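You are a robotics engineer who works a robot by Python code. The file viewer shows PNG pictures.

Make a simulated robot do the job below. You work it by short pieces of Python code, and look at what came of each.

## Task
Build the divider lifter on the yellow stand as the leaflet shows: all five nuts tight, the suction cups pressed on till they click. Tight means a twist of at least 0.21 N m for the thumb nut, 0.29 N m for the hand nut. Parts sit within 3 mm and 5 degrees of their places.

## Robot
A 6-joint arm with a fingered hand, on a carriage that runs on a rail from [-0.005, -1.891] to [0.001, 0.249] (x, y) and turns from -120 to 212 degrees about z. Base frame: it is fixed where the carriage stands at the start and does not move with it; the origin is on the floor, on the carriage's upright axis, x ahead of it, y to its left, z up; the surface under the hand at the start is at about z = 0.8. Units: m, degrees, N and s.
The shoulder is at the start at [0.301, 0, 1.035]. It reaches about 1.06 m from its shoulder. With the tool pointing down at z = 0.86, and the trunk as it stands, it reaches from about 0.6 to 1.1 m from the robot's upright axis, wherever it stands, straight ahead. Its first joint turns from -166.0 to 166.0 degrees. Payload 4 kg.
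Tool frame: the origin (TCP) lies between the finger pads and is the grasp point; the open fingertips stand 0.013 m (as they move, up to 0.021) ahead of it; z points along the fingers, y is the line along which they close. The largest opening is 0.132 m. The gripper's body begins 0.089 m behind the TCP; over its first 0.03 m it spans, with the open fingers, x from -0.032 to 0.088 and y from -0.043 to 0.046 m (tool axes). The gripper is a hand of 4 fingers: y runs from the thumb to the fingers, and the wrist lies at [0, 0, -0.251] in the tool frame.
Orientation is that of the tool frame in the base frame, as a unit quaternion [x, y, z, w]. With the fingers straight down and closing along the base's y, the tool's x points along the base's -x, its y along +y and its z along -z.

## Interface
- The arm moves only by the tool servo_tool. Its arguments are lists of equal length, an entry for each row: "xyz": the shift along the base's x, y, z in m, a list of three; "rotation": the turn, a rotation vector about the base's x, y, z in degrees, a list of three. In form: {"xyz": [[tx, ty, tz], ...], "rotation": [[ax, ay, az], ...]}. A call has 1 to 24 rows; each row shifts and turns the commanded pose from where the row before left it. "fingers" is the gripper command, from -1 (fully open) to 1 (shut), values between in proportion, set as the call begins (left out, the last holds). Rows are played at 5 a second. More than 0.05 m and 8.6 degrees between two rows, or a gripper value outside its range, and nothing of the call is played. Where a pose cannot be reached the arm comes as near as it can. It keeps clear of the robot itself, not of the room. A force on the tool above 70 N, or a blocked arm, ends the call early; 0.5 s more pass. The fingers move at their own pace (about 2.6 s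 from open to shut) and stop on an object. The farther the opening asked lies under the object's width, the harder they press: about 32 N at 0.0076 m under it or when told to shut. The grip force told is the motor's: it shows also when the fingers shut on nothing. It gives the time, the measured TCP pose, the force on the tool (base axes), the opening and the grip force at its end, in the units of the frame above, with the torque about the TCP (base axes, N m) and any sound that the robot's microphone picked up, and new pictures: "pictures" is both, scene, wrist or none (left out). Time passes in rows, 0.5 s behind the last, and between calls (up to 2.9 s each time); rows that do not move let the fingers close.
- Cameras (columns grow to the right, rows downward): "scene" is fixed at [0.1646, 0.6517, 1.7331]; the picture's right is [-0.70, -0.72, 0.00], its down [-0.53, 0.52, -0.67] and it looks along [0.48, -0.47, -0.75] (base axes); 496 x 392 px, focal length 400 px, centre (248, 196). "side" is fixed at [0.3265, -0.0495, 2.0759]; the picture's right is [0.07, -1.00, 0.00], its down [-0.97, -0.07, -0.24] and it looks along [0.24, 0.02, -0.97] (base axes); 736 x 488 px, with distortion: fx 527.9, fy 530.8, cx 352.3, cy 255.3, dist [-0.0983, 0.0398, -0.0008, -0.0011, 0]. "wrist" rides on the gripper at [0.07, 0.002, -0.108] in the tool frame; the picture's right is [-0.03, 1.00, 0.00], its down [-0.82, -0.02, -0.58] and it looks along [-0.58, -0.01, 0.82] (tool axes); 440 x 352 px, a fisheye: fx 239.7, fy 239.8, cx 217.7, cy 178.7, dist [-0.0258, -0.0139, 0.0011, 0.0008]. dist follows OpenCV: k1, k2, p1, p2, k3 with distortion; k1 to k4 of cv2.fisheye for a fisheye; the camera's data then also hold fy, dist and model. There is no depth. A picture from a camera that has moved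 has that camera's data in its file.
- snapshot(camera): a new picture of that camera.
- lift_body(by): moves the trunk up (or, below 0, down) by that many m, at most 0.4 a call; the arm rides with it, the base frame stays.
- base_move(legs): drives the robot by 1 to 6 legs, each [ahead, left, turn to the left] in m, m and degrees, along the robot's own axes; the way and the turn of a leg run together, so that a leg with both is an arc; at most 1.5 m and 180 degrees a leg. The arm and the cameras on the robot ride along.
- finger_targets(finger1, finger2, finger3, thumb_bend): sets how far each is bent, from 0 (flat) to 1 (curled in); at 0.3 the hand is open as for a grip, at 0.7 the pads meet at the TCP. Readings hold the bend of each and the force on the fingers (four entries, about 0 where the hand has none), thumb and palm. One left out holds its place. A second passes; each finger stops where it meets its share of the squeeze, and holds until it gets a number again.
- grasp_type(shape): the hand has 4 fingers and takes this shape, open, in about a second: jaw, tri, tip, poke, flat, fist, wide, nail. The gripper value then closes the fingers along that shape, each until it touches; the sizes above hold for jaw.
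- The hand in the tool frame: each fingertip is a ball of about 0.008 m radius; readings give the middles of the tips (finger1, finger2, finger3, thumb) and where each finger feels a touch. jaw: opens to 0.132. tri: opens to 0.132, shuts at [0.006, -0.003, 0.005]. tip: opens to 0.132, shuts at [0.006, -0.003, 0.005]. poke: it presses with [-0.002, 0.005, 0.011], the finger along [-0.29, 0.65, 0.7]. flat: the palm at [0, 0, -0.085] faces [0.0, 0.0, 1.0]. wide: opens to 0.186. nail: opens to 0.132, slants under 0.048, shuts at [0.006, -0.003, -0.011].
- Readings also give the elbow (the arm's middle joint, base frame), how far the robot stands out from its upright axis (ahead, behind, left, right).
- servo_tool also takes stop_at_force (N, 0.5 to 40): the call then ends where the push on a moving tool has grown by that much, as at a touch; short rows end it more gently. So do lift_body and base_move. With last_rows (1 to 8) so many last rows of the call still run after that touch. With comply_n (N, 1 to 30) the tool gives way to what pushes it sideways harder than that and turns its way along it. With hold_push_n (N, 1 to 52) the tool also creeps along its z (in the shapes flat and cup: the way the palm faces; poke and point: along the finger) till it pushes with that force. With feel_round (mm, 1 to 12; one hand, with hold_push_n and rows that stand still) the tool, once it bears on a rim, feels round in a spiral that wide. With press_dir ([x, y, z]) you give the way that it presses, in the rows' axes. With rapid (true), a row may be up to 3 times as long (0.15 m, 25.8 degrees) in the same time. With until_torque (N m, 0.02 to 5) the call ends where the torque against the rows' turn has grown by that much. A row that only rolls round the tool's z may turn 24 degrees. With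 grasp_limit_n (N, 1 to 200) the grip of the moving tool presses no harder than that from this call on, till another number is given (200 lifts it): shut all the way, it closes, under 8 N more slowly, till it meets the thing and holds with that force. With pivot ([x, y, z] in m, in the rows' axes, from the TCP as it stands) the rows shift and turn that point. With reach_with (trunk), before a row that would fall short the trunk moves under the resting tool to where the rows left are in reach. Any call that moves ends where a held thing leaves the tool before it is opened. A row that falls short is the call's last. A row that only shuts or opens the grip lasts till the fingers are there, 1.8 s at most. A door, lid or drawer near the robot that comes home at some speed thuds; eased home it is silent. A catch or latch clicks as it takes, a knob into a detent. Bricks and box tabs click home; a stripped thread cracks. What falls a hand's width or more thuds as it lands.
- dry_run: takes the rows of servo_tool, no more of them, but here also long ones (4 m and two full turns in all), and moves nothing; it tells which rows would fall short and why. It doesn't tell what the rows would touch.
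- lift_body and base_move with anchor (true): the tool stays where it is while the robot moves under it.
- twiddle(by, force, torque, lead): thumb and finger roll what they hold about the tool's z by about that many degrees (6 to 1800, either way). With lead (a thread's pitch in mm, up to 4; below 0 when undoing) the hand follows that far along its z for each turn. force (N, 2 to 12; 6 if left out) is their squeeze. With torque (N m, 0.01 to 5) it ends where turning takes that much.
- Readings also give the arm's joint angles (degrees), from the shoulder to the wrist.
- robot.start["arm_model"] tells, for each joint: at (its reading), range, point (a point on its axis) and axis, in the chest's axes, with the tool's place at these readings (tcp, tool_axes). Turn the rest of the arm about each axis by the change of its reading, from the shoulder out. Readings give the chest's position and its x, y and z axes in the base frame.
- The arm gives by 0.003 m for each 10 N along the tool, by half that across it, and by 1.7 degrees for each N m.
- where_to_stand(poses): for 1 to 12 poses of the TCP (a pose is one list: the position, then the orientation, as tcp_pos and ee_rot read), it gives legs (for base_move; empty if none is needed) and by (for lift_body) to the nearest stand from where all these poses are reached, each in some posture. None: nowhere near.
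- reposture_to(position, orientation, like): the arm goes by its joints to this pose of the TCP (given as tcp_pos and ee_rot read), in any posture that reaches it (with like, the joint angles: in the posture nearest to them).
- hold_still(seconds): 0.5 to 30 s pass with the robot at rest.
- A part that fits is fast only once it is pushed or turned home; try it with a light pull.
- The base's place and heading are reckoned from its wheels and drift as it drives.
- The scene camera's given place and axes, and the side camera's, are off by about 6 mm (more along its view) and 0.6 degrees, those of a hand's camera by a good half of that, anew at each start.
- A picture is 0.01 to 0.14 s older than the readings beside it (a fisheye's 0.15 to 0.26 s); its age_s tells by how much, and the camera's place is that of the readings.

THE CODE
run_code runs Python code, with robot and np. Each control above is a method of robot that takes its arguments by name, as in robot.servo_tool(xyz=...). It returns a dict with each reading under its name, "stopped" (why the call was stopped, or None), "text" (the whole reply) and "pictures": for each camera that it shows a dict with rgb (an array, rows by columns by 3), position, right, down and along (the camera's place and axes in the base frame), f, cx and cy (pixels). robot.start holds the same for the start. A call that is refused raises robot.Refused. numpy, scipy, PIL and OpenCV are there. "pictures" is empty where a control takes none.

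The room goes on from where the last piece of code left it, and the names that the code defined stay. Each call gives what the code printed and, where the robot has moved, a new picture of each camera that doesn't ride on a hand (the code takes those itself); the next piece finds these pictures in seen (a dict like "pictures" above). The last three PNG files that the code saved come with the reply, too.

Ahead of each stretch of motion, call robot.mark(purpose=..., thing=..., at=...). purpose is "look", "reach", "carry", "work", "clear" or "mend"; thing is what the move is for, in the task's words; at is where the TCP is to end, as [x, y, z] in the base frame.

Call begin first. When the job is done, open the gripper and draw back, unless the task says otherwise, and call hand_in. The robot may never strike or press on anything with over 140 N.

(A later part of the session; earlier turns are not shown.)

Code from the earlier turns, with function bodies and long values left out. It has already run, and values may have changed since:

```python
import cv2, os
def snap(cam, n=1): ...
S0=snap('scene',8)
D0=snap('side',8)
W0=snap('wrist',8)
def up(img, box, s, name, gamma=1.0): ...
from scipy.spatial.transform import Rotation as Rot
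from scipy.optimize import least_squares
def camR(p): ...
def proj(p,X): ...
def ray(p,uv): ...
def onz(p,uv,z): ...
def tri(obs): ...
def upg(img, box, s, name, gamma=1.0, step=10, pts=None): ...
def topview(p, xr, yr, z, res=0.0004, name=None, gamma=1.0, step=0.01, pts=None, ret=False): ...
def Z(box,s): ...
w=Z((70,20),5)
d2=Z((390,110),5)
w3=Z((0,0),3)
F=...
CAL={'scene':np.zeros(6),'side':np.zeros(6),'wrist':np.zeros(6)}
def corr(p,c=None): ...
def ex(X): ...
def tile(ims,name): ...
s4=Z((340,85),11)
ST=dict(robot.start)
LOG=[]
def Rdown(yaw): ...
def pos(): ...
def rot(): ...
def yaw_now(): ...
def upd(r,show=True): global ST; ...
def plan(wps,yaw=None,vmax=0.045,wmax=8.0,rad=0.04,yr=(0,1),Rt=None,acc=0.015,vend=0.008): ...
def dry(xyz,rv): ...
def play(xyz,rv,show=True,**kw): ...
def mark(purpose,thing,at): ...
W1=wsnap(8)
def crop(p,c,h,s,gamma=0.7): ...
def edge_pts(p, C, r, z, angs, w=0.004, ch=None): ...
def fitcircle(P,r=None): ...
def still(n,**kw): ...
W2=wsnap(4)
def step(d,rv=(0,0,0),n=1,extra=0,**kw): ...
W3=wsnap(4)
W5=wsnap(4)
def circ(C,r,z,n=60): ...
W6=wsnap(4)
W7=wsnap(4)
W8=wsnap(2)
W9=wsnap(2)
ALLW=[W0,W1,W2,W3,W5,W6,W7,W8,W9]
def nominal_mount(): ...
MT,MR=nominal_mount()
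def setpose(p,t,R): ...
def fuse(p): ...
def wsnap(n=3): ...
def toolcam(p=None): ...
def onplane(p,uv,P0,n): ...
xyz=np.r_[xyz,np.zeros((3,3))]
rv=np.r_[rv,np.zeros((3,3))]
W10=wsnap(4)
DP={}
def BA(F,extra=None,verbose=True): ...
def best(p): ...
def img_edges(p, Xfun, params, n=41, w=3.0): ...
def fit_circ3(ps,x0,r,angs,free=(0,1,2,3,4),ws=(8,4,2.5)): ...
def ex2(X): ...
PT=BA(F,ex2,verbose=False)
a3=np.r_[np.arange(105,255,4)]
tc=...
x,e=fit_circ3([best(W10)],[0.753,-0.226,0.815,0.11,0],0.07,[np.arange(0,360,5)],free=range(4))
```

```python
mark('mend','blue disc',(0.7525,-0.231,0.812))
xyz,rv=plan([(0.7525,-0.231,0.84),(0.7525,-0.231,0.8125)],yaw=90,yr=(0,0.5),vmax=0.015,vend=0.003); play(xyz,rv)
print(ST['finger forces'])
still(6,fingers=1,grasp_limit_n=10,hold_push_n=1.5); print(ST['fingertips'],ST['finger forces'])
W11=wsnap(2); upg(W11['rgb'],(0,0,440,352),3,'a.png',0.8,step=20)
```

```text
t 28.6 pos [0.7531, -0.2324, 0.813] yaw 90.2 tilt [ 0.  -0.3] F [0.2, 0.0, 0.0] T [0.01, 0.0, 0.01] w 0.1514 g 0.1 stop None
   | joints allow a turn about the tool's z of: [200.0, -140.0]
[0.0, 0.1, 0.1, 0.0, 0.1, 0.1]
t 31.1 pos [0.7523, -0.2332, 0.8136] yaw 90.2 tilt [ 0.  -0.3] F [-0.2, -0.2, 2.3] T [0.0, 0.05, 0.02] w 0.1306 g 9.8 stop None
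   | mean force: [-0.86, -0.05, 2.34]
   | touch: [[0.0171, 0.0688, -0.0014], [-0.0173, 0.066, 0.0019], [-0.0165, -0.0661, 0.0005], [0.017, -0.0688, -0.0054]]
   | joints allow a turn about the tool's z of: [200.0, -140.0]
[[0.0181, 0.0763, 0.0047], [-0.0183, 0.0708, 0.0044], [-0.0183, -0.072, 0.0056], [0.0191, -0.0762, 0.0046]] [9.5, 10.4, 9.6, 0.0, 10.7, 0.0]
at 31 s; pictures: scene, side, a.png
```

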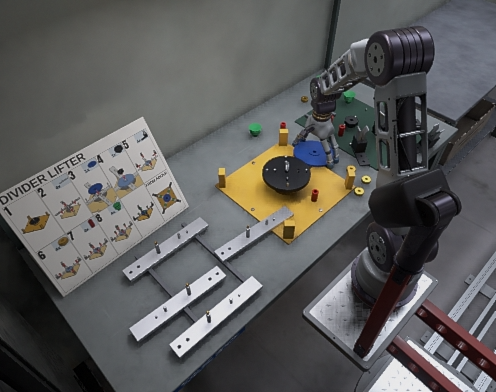

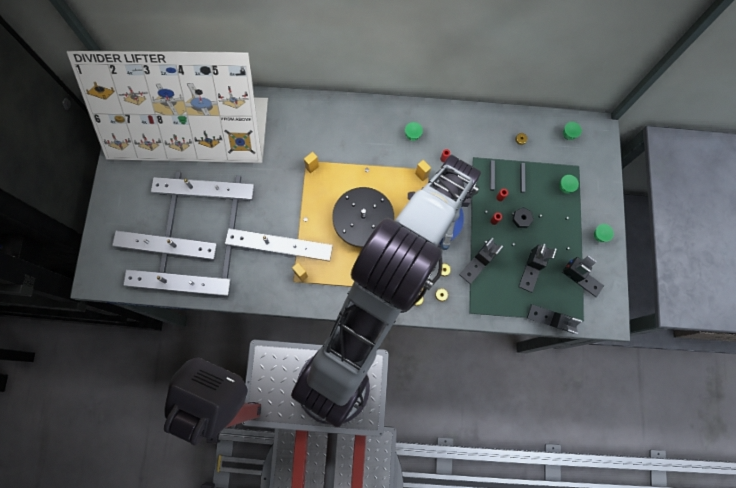

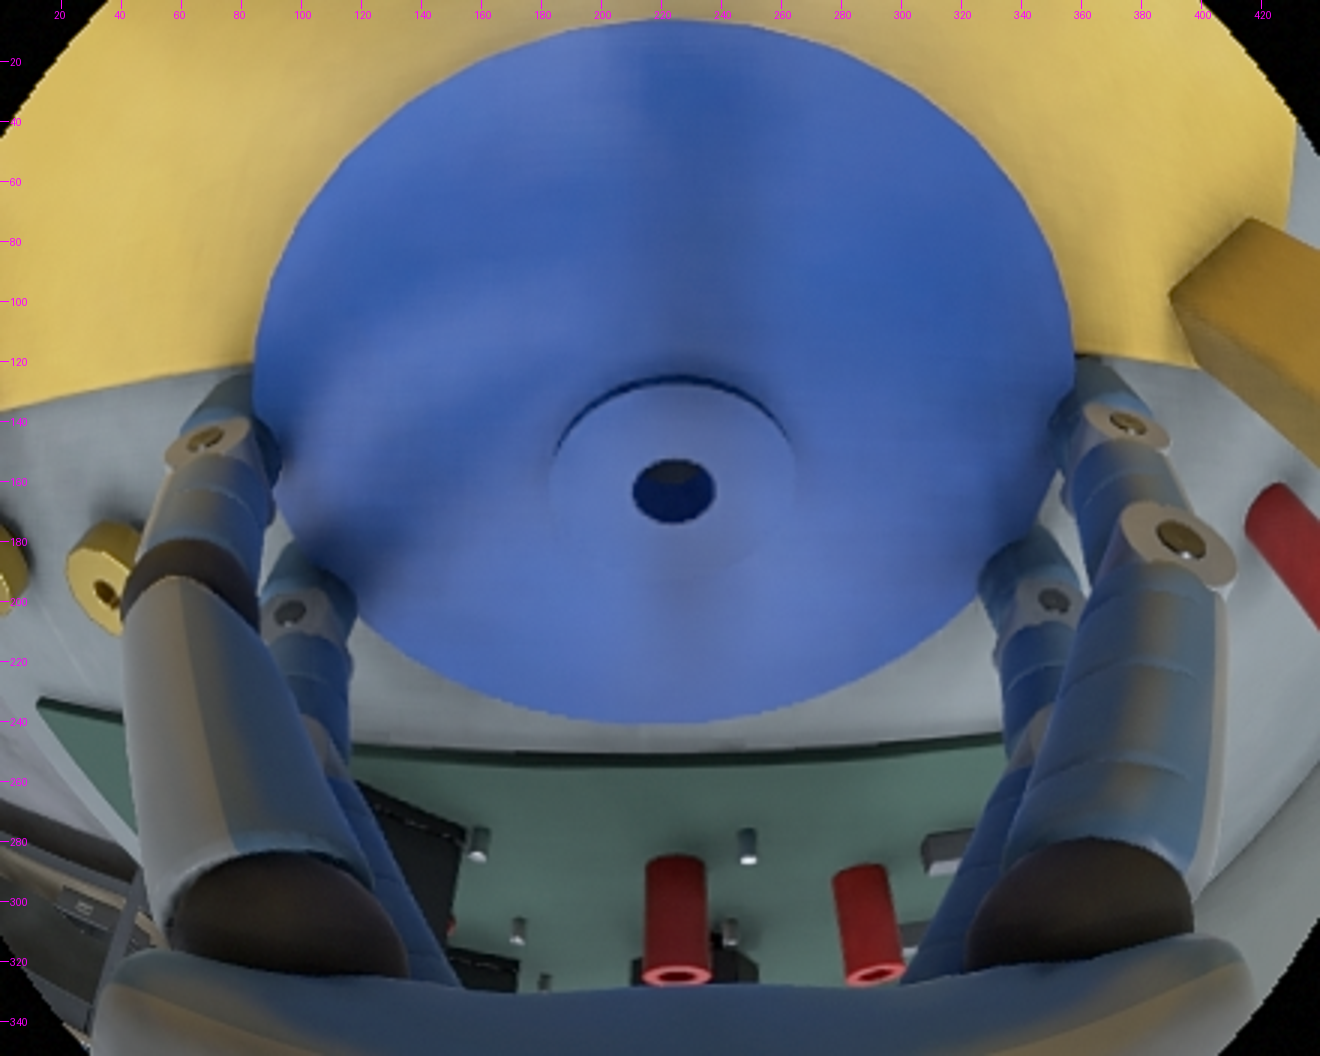

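```python
mark('carry','blue disc',(0.742,-0.266,0.82))
step((0,0,0.010),n=3,extra=2); print(ST['fingertips'],ST['finger forces'])
A=wsnap(1)
upd(robot.hold_still(seconds=1.5)); print(ST['fingertips'],ST['finger forces'])
B=wsnap(1)
for p in (W11,A,B):
    x,e=fit_circ3([toolcam(p)],[0.007,0,-0.002,0.03,0.10],0.0708,[np.r_[np.arange(125,235,4),np.arange(-60,60,4)]],free=range(5)); print(np.round(x[:3],4),np.round(np.degrees(x[3:]),1),e)
tile([crop(p,(222,150),50,4) for p in (W11,A,B)],'a.png')
```

```text
t 32.2 pos [0.752, -0.2332, 0.8215] yaw 90.2 tilt [ 0.  -0.3] F [0.8, 0.7, -4.7] T [-0.05, 0.01, 0.0] w 0.1306 g 10.3 stop None
   | mean force: [-0.26, 0.25, -3.44]
   | touch: [[0.0168, 0.0695, -0.0015], [-0.017, 0.066, 0.0022], [-0.0166, -0.0644, -0.0002], [0.017, -0.0698, -0.0047]]
   | joints allow a turn about the tool's z of: [200.0, -140.0]
[[0.0185, 0.0749, 0.0044], [-0.0183, 0.0708, 0.0044], [-0.018, -0.0708, 0.0067], [0.0183, -0.0758, 0.0039]] [9.8, 10.2, 9.5, 0.1, 10.7, 0.0]
t 33.7 pos [0.7521, -0.2333, 0.8215] yaw 90.2 tilt [ 0.1 -0.2] F [-0.5, -0.2, -3.6] T [-0.04, -0.01, 0.02] w 0.1281 g 9.7 stop None
   | mean force: [0.06, -0.02, -3.62]
   | touch: [[0.0169, 0.0686, -0.0014], [-0.0171, 0.0651, 0.0018], [-0.0172, -0.0661, -0.0015], [0.0171, -0.0694, -0.0046]]
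[[0.0183, 0.0738, 0.0044], [-0.018, 0.07, 0.0058], [-0.0177, -0.0726, 0.0052], [0.0175, -0.0765, 0.0027]] [10.7, 9.6, 10.5, 0.1, 10.2, 0.0]
[ 0.0072  0.0007 -0.004 ] [1.9 6.4] 0.15585719456140418
[ 0.0072  0.0007 -0.0035] [2.  5.6] 0.16324965480192177
[ 0.0071 -0.0001 -0.0039] [2.3 6.4] 0.09908124351701589
at 34 s; pictures: scene, side, a.png
```

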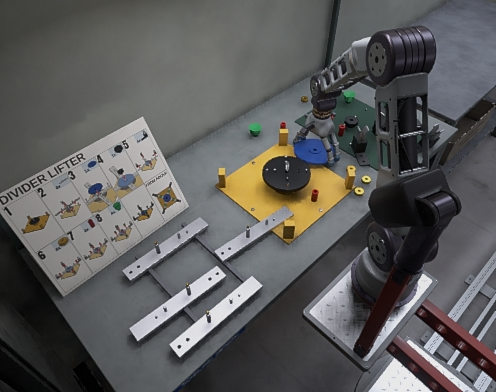

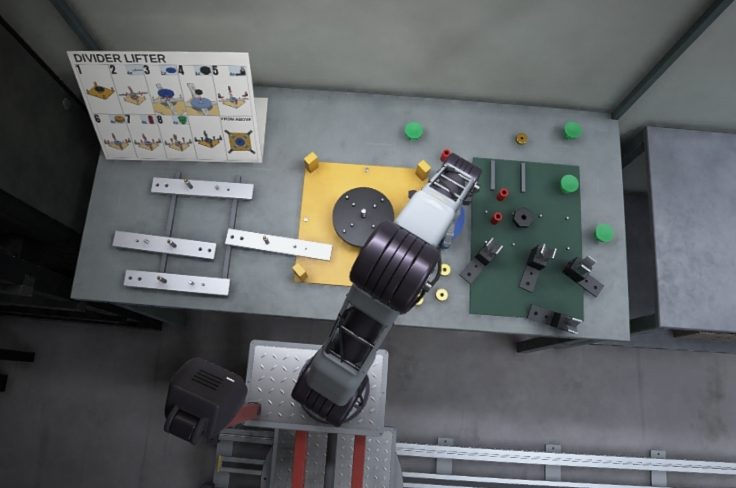

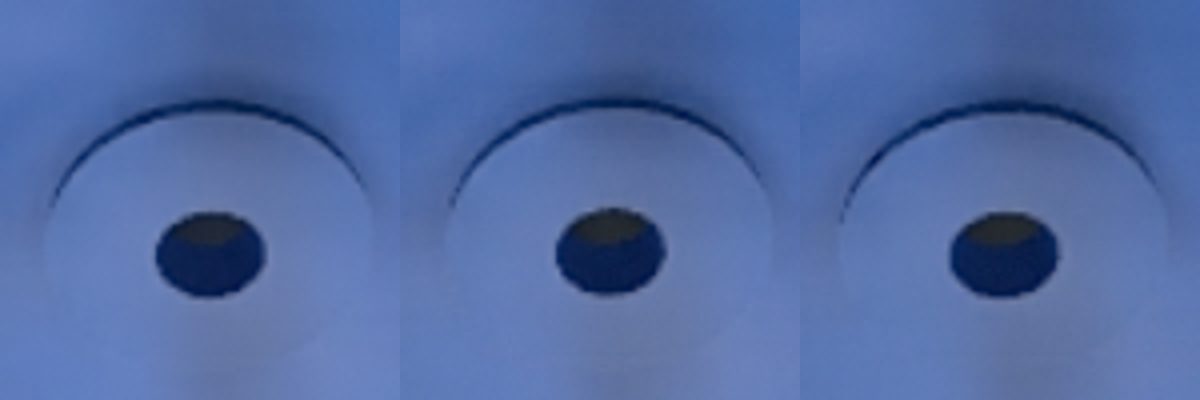

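```python
Rt=Rot.from_euler('x',-3,degrees=True)*Rdown(90)
xyz,rv=plan([(0.742,-0.2665,0.8225),(0.742,-0.2665,0.8150)],Rt=Rt,yaw=90,yr=(0,0.8),vmax=0.010,acc=0.005,vend=0.002,rad=0.006)
play(xyz,rv); print(ST['finger forces'])
if not ST['stopped']:
    still(4,hold_push_n=1)
A=wsnap(2); upg(A['rgb'],(0,0,440,352),3,'a.png',0.8,step=20)
x,e=fit_circ3([corr(A)],[0.742,-0.26,0.816,0.06,0.03],0.0708,[np.r_[np.arange(35,145,4),np.arange(215,325,4)]],free=range(5)); print(np.round(x[:3],4),np.round(np.degrees(x[3:]),1),e)
```

```text
t 35.3 pos [0.7408, -0.2668, 0.8155] yaw 90.2 tilt [ 0.  -2.8] F [0.6, 1.2, -3.3] T [-0.06, -0.04, 0.03] w 0.1299 g 10.4 stop None
   | touch: [[0.0169, 0.0688, -0.0005], [-0.0173, 0.0655, 0.0018], [-0.0176, -0.0658, -0.0008], [0.0177, -0.0702, -0.0053]]
   | joints allow a turn about the tool's z of: [200.0, -140.0]
[10.1, 10.1, 10.4, 0.1, 10.4, 0.1]
t 36.3 pos [0.7409, -0.2666, 0.8151] yaw 90.2 tilt [ 0.  -2.8] F [0.0, -0.1, -1.4] T [-0.06, -0.04, 0.01] w 0.1298 g 9.9 stop None
   | mean force: [-0.32, 0.02, -2.41]
   | touch: [[0.0172, 0.0683, -0.0012], [-0.0173, 0.065, 0.002], [-0.0173, -0.0656, -0.0013], [0.0168, -0.0702, -0.0045]]
   | joints allow a turn about the tool's z of: [200.0, -140.0]
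[ 0.7413 -0.2582  0.8184] [1.9 2.2] 0.13957161327858308
at 36 s; pictures: scene, side, a.png
```

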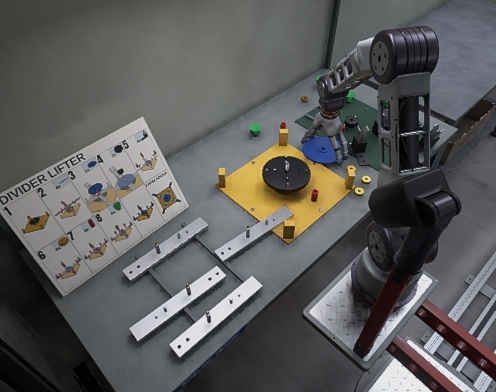

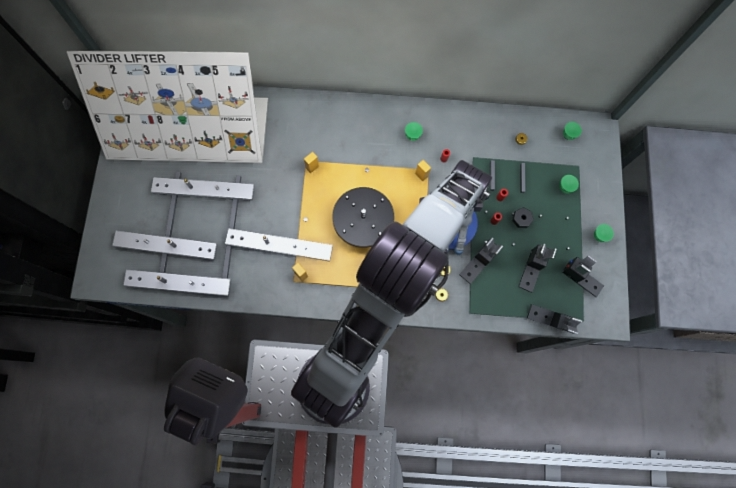

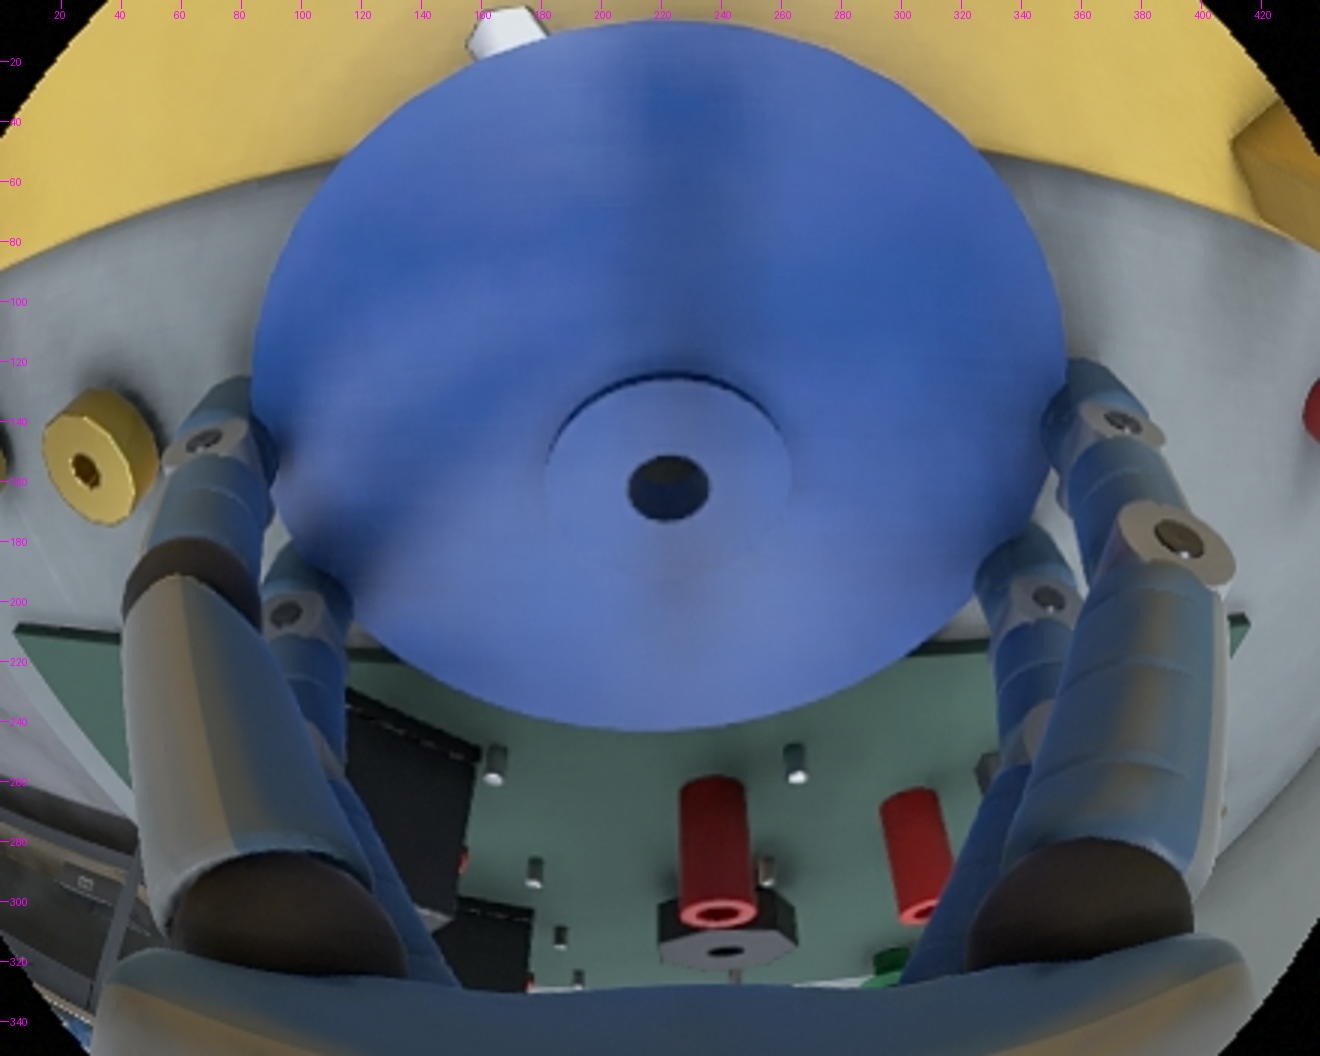

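```python
mark('clear','blue disc',(0.742,-0.266,0.90))
still(3,fingers=-0.62); print(ST['fingertips'],ST['finger forces'])
xyz,rv=plan([(0.741,-0.2666,0.90),(0.87,-0.26,0.925)],yaw=135,yr=(0.35,1)); play(xyz,rv)
mark('reach','red sleeve',(0.916,-0.2436,0.83))
upd(robot.grasp_type(shape='tip')); print(ST['fingertips'],ST['bend'])
A=wsnap(2); upg(A['rgb'],(0,0,440,352),3,'a.png',0.8,step=20)
```

```text
t 38.3 pos [0.7408, -0.2665, 0.815] yaw 90.2 tilt [-0.1 -2.7] F [0.4, -0.1, -0.1] T [0.01, 0.0, -0.02] w 0.1499 g 0.0 stop None
   | mean force: [-0.07, 0.01, -0.13]
   | joints allow a turn about the tool's z of: [200.0, -140.0]
[[0.0183, 0.0833, 0.0002], [-0.0172, 0.0827, -0.0007], [-0.0185, -0.0831, -0.0006], [0.0188, -0.0833, -0.0007]] [0.0, 0.0, 0.0, 0.1, 0.0, 0.0]
t 40.6 pos [0.8696, -0.2578, 0.9262] yaw 135.1 tilt [-0.1 -0.1] F [1.3, -0.2, 0.2] T [0.0, 0.02, 0.0] w 0.1499 g 0.1 stop None
   | joints allow a turn about the tool's z of: [240.0, -100.0]
t 41.5 pos [0.8693, -0.2578, 0.9262] yaw 135.0 tilt [0. 0.] F [0.0, 0.5, 0.7] T [0.02, 0.01, -0.01] w 0.1318 g 0.0 stop None
[[0.0174, 0.0748, 0.0044], [-0.0183, 0.0752, 0.0049], [-0.0179, -0.0748, 0.0054], [0.0173, -0.074, 0.005]] [0.29, 0.29, 0.29, 0.25]
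at 41 s; pictures: scene, side, a.png
```

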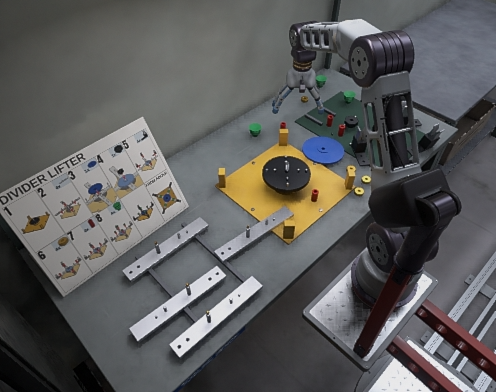

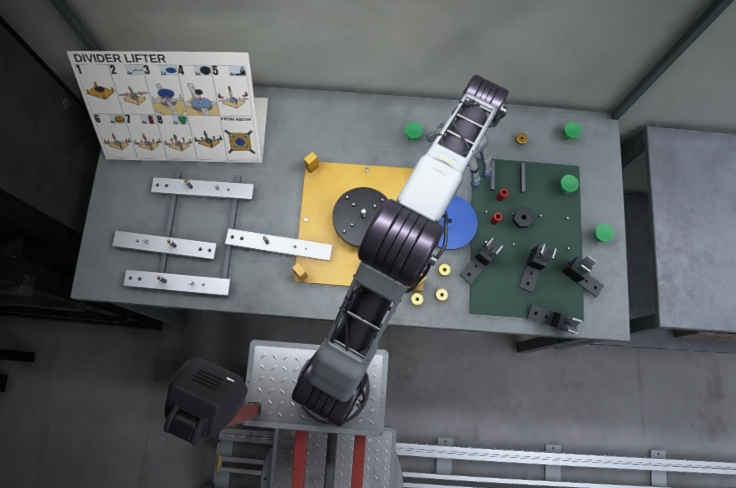

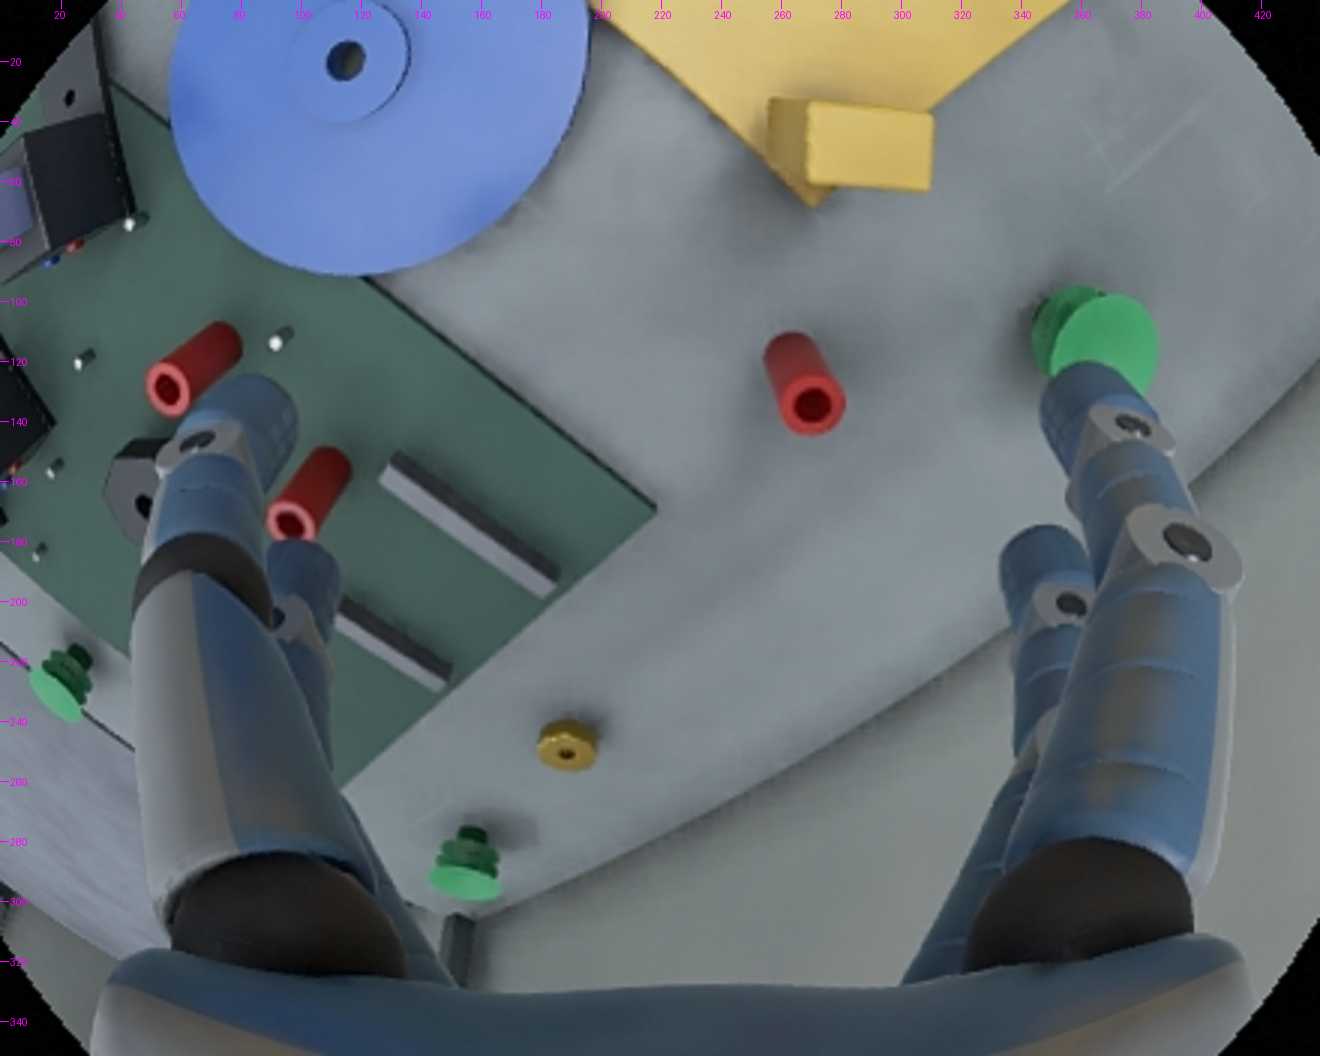

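```python
W12=A
print(onz(corr(A),w3(812,403),0.8385))
xyz,rv=plan([(0.912,-0.248,0.92),(0.918,-0.250,0.885)],yaw=135,vmax=0.02)
xyz=np.r_[xyz,np.zeros((2,3))]; rv=np.r_[rv,np.zeros((2,3))]
play(xyz,rv,fingers=0.3); print(ST['fingertips'],ST['bend'])
A=wsnap(2); upg(A['rgb'],(0,0,440,352),3,'a.png',0.8,step=20)
```

```text
[ 0.91554982 -0.24287761  0.8385    ]
t 43.4 pos [0.9188, -0.2495, 0.8839] yaw 135.0 tilt [-0.1  0. ] F [0.0, 0.2, 0.5] T [0.0, 0.0, 0.01] w 0.0492 g 4.1 stop None
   | mean force: [0.42, 0.01, 0.06]
   | joints allow a turn about the tool's z of: [240.0, -100.0]
[[0.0173, 0.0316, 0.0046], [-0.0184, 0.0321, 0.0061], [-0.0179, -0.0321, 0.0065], [0.0176, -0.0336, 0.0051]] [0.56, 0.55, 0.55, 0.54]
at 43 s; pictures: scene, side, a.png
```

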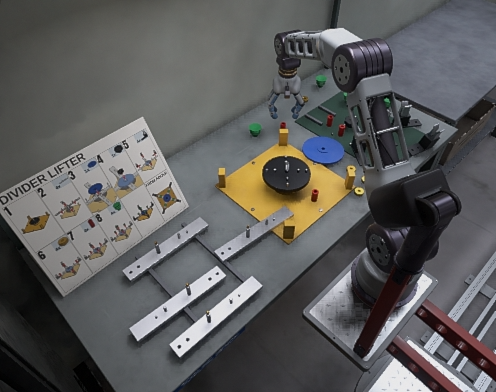

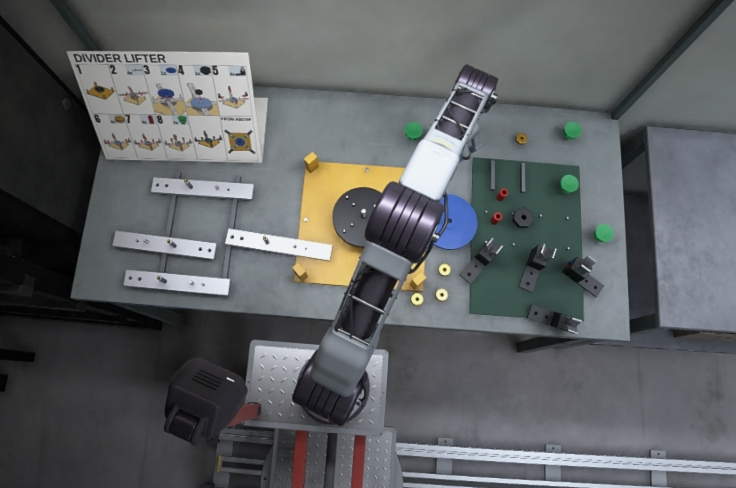

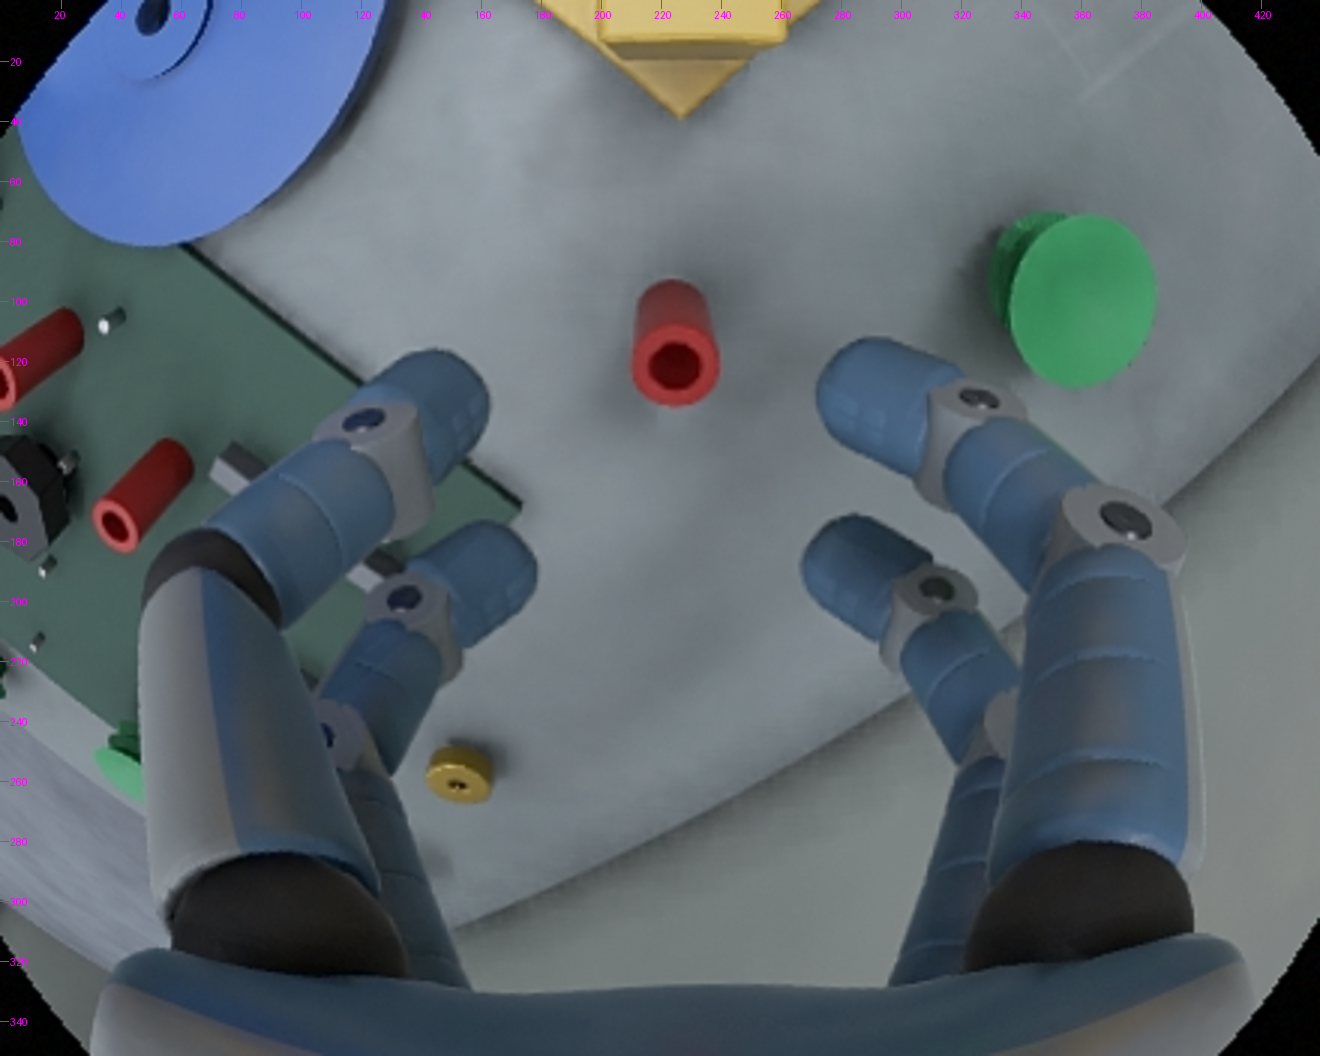

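```python
def fw(w): return 1-w/0.066
def xdir(yaw): return np.array([np.cos(np.radians(yaw)),np.sin(np.radians(yaw)),0])
def ydir(yaw): return np.array([np.sin(np.radians(yaw)),-np.cos(np.radians(yaw)),0])
x,e=fit_circ3([corr(A)],[0.9157,-0.243,0.8385,0,0,0.01],0.01,[np.arange(200,430,6)],free=(0,1,5),ws=(2.5,2)); print(x,e)
sl=onz(corr(A),w3(675,365),0.8385); print(sl)
T=sl-0.018*xdir(135); T[2]=0.8345
xyz,rv=plan([T+[0,0,0.025],T],yaw=135,vmax=0.02,vend=0.004); play(xyz,rv,fingers=fw(0.036))
still(6,fingers=1,grasp_limit_n=5); print(ST['fingertips'],ST['finger forces'])
A=wsnap(2); upg(A['rgb'],(110,60,330,240),6,'a.png',0.8,step=20)
```

```text
[ 0.91534901 -0.24313133  0.8385      0.          0.          0.00994779] 0.1292004575218912
[ 0.91495692 -0.24295082  0.8385    ]
t 44.7 pos [0.926, -0.2562, 0.8352] yaw 135.0 tilt [0. 0.] F [0.3, -0.3, -0.1] T [-0.01, 0.01, -0.01] w 0.0352 g 0.0 stop None
   | joints allow a turn about the tool's z of: [240.0, -100.0]
t 46.6 pos [0.9259, -0.2562, 0.8354] yaw 135.0 tilt [-0.1  0. ] F [-0.1, -1.2, 0.3] T [-0.01, -0.01, -0.01] w 0.0091 g 2.8 stop None
   | mean force: [0.02, 0.0, -0.01]
   | touch: [[0.0178, 0.0104, 0.0061], -, -, [0.0166, -0.0093, 0.0058]]
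   | joints allow a turn about the tool's z of: [240.0, -100.0]
[[0.0178, 0.0172, 0.0048], [-0.0186, 0.0061, 0.0049], [-0.0186, -0.0065, 0.0046], [0.0179, -0.0151, 0.0056]] [3.2, 0.0, 0.0, 0.1, 3.0, 0.1]
at 47 s; pictures: scene, side, a.png
```

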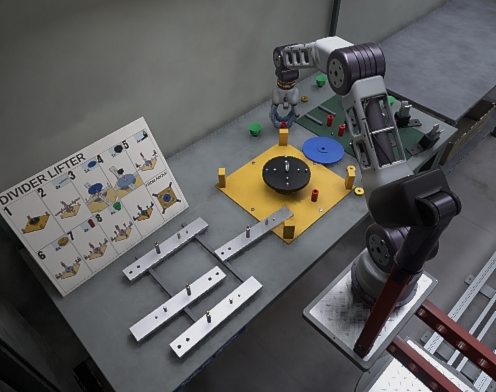

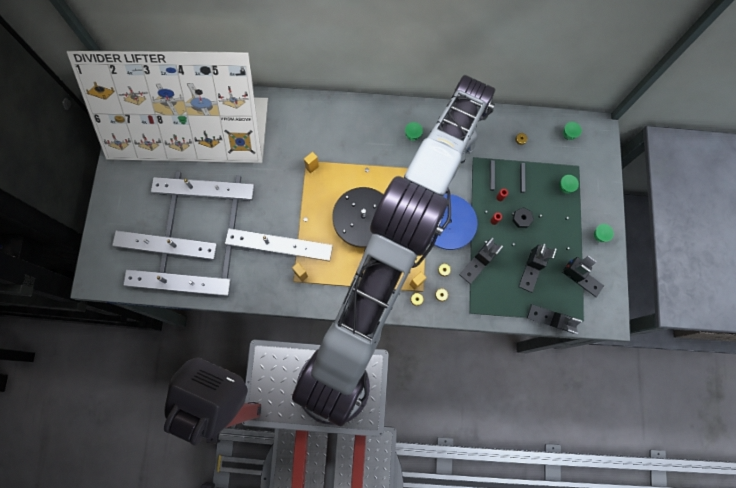

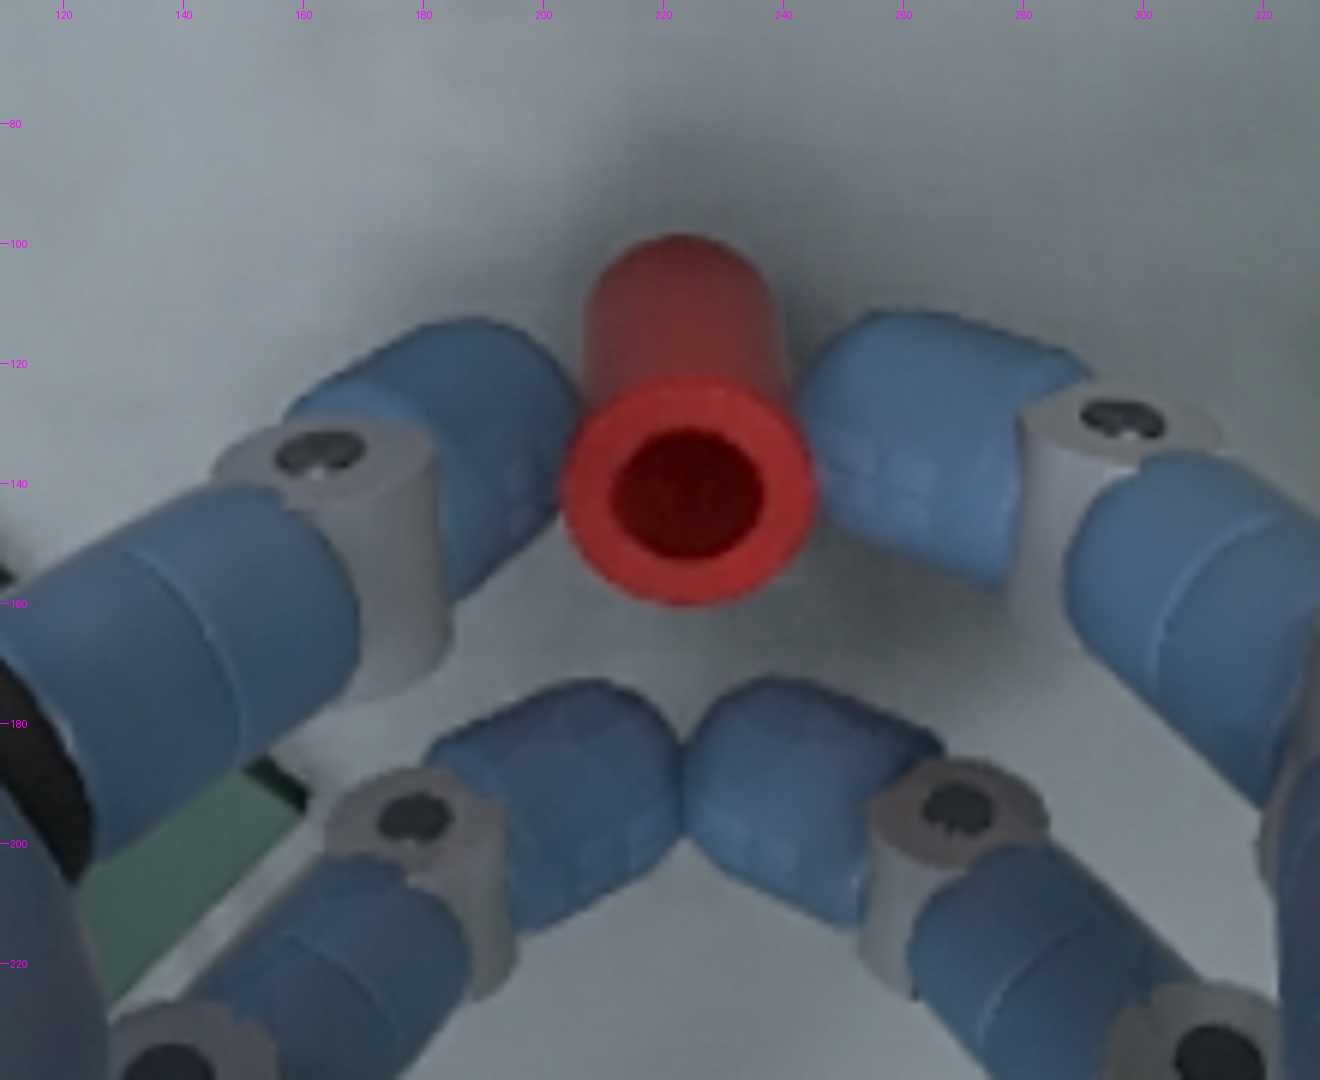

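```python
x,e=fit_circ3([toolcam(A)],[0.017,0.0005,-0.003,0,0],0.01,[np.r_[np.arange(110,250,6),np.arange(-70,-30,6),np.arange(30,70,6)]],free=(0,1,2),ws=(3,2)); print(x,e)
T=np.array([0.93,-0.06,0])-0.018*xdir(135); T[2]=pos()[2]
mark('carry','red sleeve',T)
p0=pos()
xyz,rv=plan([p0+[0,0,0.065],T+[0,0,0.065],T],yaw=135,vmax=0.035,vend=0.002,rad=0.03); play(xyz,rv); print(ST['finger forces'])
A=wsnap(2); upg(A['rgb'],(110,60,330,240),5,'a.png',0.8,step=20)
```

```text
[ 0.0157896   0.00091451 -0.00244193  0.          0.        ] 0.11474184728754282
t 49.2 pos [0.9426, -0.0733, 0.8353] yaw 135.0 tilt [0.3 0.4] F [-0.3, 0.3, 0.3] T [-0.01, 0.05, -0.01] w 0.0091 g 5.3 stop None
   | touch: [[0.0176, 0.0106, 0.0049], -, -, [0.0165, -0.0086, 0.0048]]
   | joints allow a turn about the tool's z of: [220.0, -120.0]
[4.6, 0.0, 0.0, 0.0, 4.3, 0.0]
at 49 s; pictures: scene, side, a.png
```

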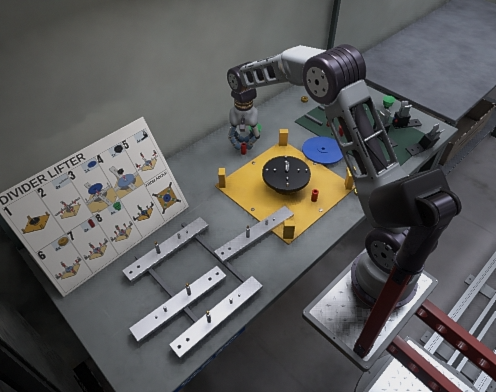

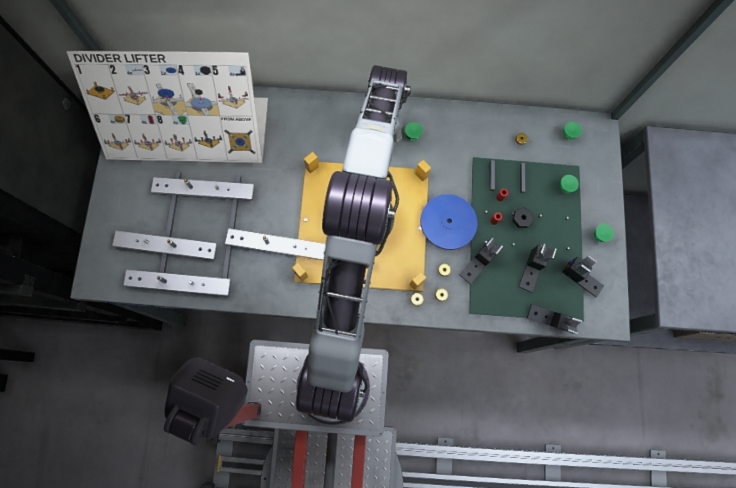

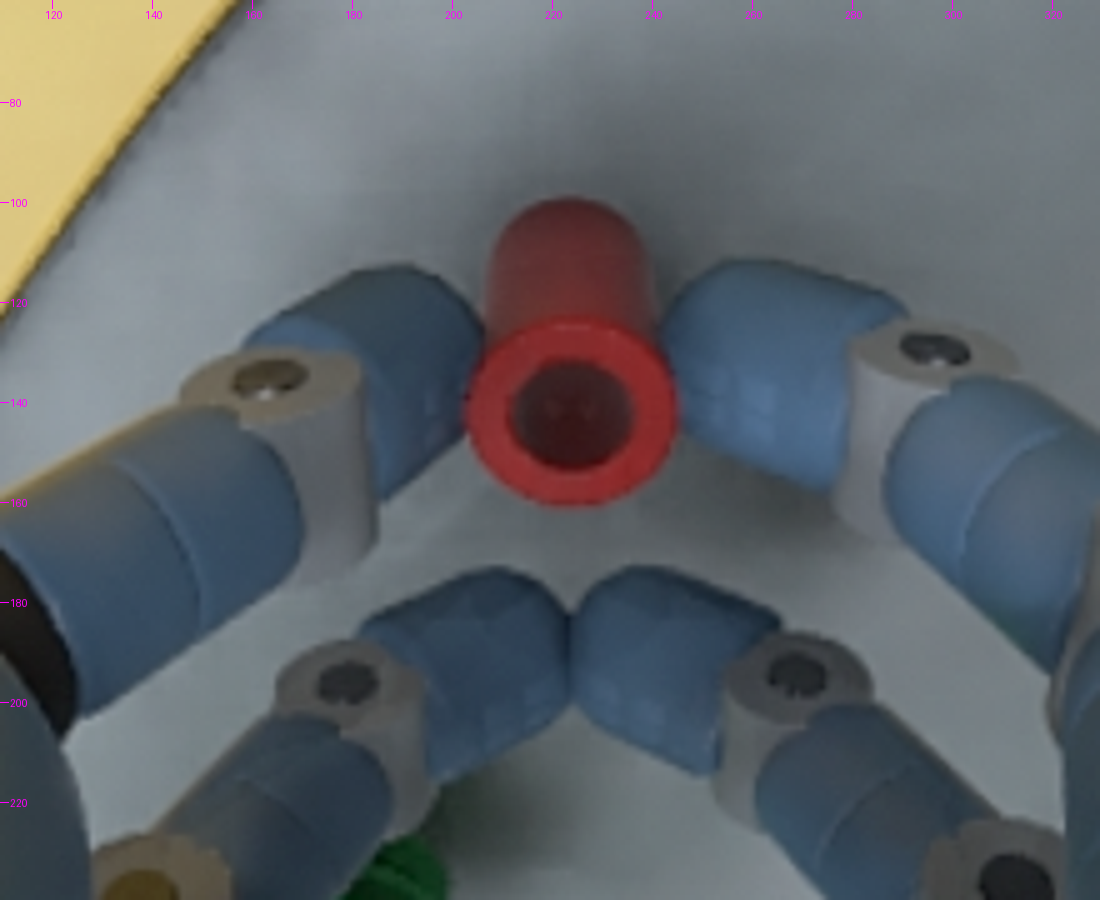

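```python
mark('clear','red sleeve',pos()+[0,0,0.07])
still(2,fingers=fw(0.036)); print(ST['fingertips'])
p0=pos()
mark('reach','thumb nut',(0.5543,-0.2466,0.814))
xyz,rv=plan([p0+[0,0,0.085],(0.556,-0.2466,0.92),(0.5543,-0.2466,0.87)],yaw=90,yr=(0.15,0.85),rad=0.04)
print(dry(xyz,rv)['text']); play(xyz,rv); print(ST['fingertips'])
A=wsnap(3); upg(A['rgb'],(0,0,440,352),3,'a.png',0.8,step=20); W13=A
x,e=fit_circ3([corr(A)],[0.5543,-0.2466,0.8156,0,0,0.0155],0.01,[np.arange(170,370,6)],free=(0,1,5),ws=(4,2)); print(x,e)
xyz,rv=plan([(0.5215,-0.187,0.814)],yaw=0); print(dry(xyz,rv)['text'])
```

```text
t 50.8 pos [0.9426, -0.0734, 0.8355] yaw 135.0 tilt [0.3 0.4] F [0.4, -0.3, 0.1] T [-0.01, -0.01, 0.01] w 0.0347 g 0.0 stop None
   | mean force: [-0.09, -0.05, 0.09]
   | joints allow a turn about the tool's z of: [220.0, -120.0]
[[0.0175, 0.0268, 0.0056], [-0.018, 0.0252, 0.0051], [-0.0181, -0.0261, 0.0048], [0.018, -0.0267, 0.0059]]
every row is in reach
fingertips at the last pose, as now bent (base frame): [[0.582, -0.229, 0.862], [0.58, -0.265, 0.863], [0.529, -0.265, 0.864], [0.529, -0.229, 0.862]]
t 54.3 pos [0.5524, -0.246, 0.8669] yaw 90.3 tilt [-0.6 -0.4] F [-0.1, 0.0, 0.1] T [0.01, 0.0, 0.01] w 0.0347 g 0.1 stop None
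   | joints allow a turn about the tool's z of: [210.0, -120.0]
[[0.0178, 0.0257, 0.0065], [-0.0182, 0.0267, 0.0055], [-0.0181, -0.0261, 0.0048], [0.018, -0.0267, 0.0059]]
[ 0.55343664 -0.24665985  0.8156      0.          0.          0.01393831] 0.14215702503311034
would fall short: row 12 (row 12: joint 3 at its end (1 is at the shoulder); short by 0.008 m and 7.0 degrees; the last pose is in reach with the trunk moved by -0.05 m; with reach_with the robot looks for a place from which the rows are in reach)
fingertips at the last pose, as now bent (base frame): [[0.54, -0.214, 0.808], [0.504, -0.214, 0.809], [0.504, -0.162, 0.809], [0.54, -0.162, 0.808]]
at 54 s; pictures: scene, side, a.png
```

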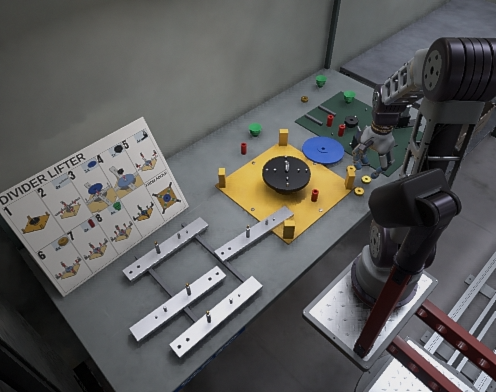

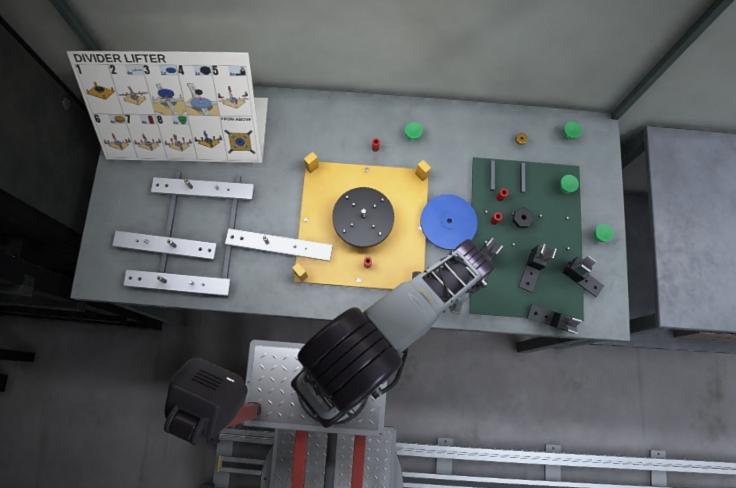

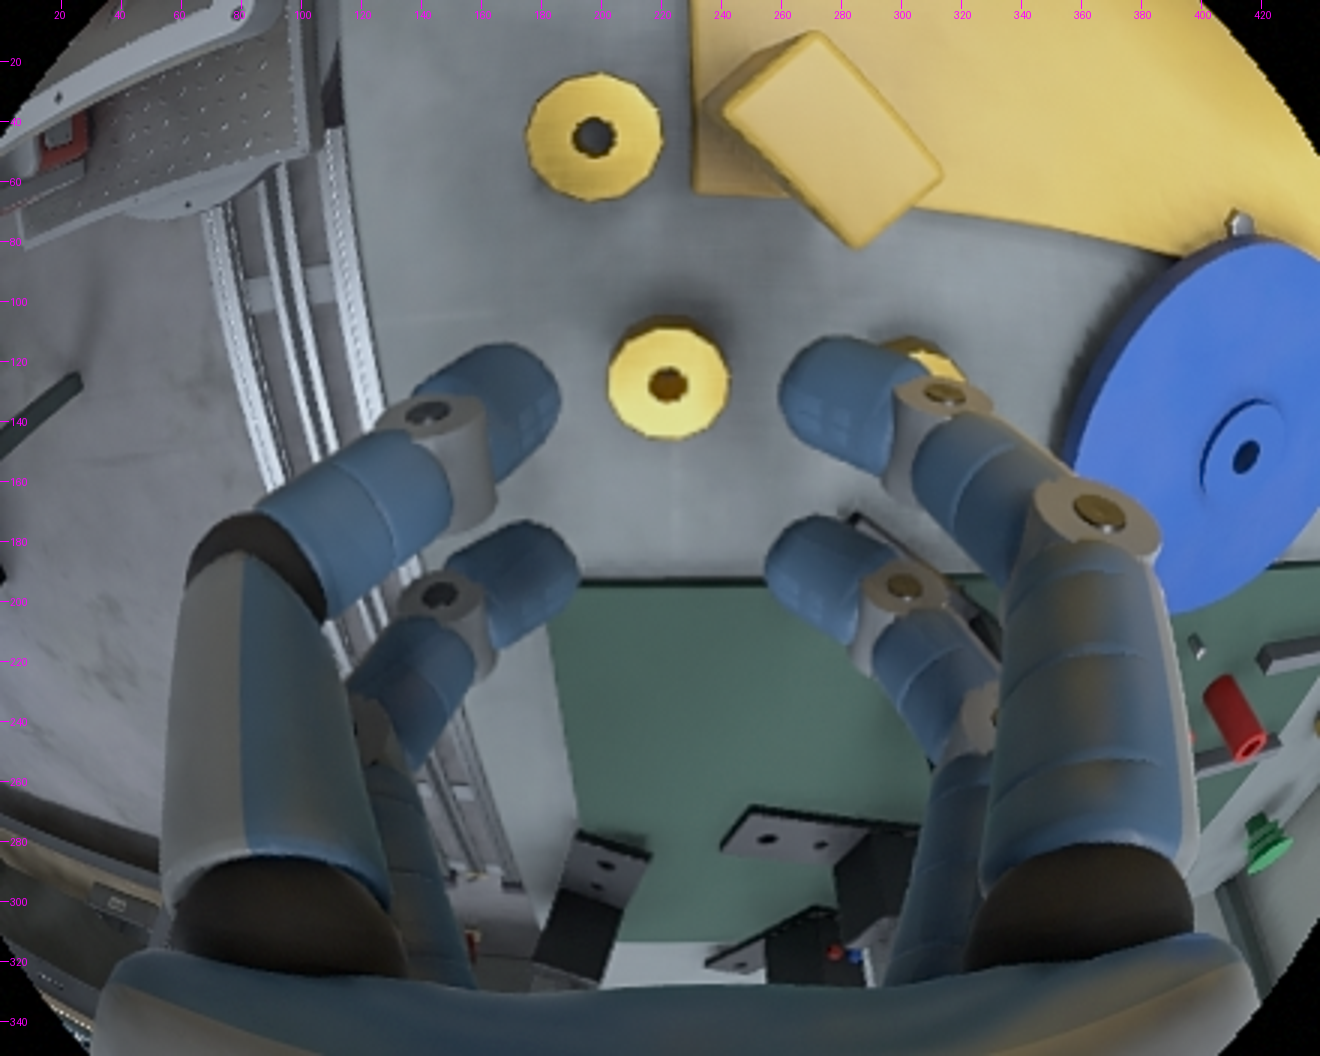

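```python
n2=onz(corr(A),w3(668,384),0.8156); n1=onz(corr(A),w3(594,137),0.8156); print(n2,n1)
T=np.array([*(x[:2]+n2[:2])/2,0.8140])
xyz,rv=plan([T+[0,0,0.025],T],yaw=90,yr=(0,0.5),vmax=0.02,vend=0.003); play(xyz,rv); print(ST['finger forces'])
still(6,fingers=1,grasp_limit_n=7); print(ST['fingertips'],ST['finger forces'])
A=wsnap(2); upg(A['rgb'],(110,60,330,240),6,'a.png',0.8,step=20)
```

```text
[ 0.55341725 -0.24635197  0.8156    ] [ 0.53875808 -0.18777364  0.8156    ]
t 55.3 pos [0.5552, -0.247, 0.8149] yaw 89.8 tilt [0.4 0.2] F [0.0, -0.1, 0.4] T [0.01, 0.03, -0.02] w 0.0345 g 0.0 stop None
   | joints allow a turn about the tool's z of: [220.0, -120.0]
[0.1, 0.0, 0.1, 0.1, 0.1, 0.1]
t 57.0 pos [0.5553, -0.247, 0.8146] yaw 89.8 tilt [0.5 0.3] F [-0.3, 0.3, -0.7] T [0.01, 0.0, 0.0] w 0.0 g 6.9 stop None
   | mean force: [-0.48, 0.05, 2.94]
   | touch: [[0.0129, 0.0033, 0.0047], [-0.0134, 0.0051, 0.0047], [-0.0139, -0.0064, 0.0041], [0.0142, -0.0033, 0.0042]]
   | joints allow a turn about the tool's z of: [220.0, -120.0]
[[0.018, 0.0057, 0.0053], [-0.0173, 0.007, 0.0053], [-0.0181, -0.0093, 0.0042], [0.0185, -0.005, 0.005]] [4.7, 5.3, 5.2, 0.1, 5.4, 0.0]
at 57 s; pictures: scene, side, a.png
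```

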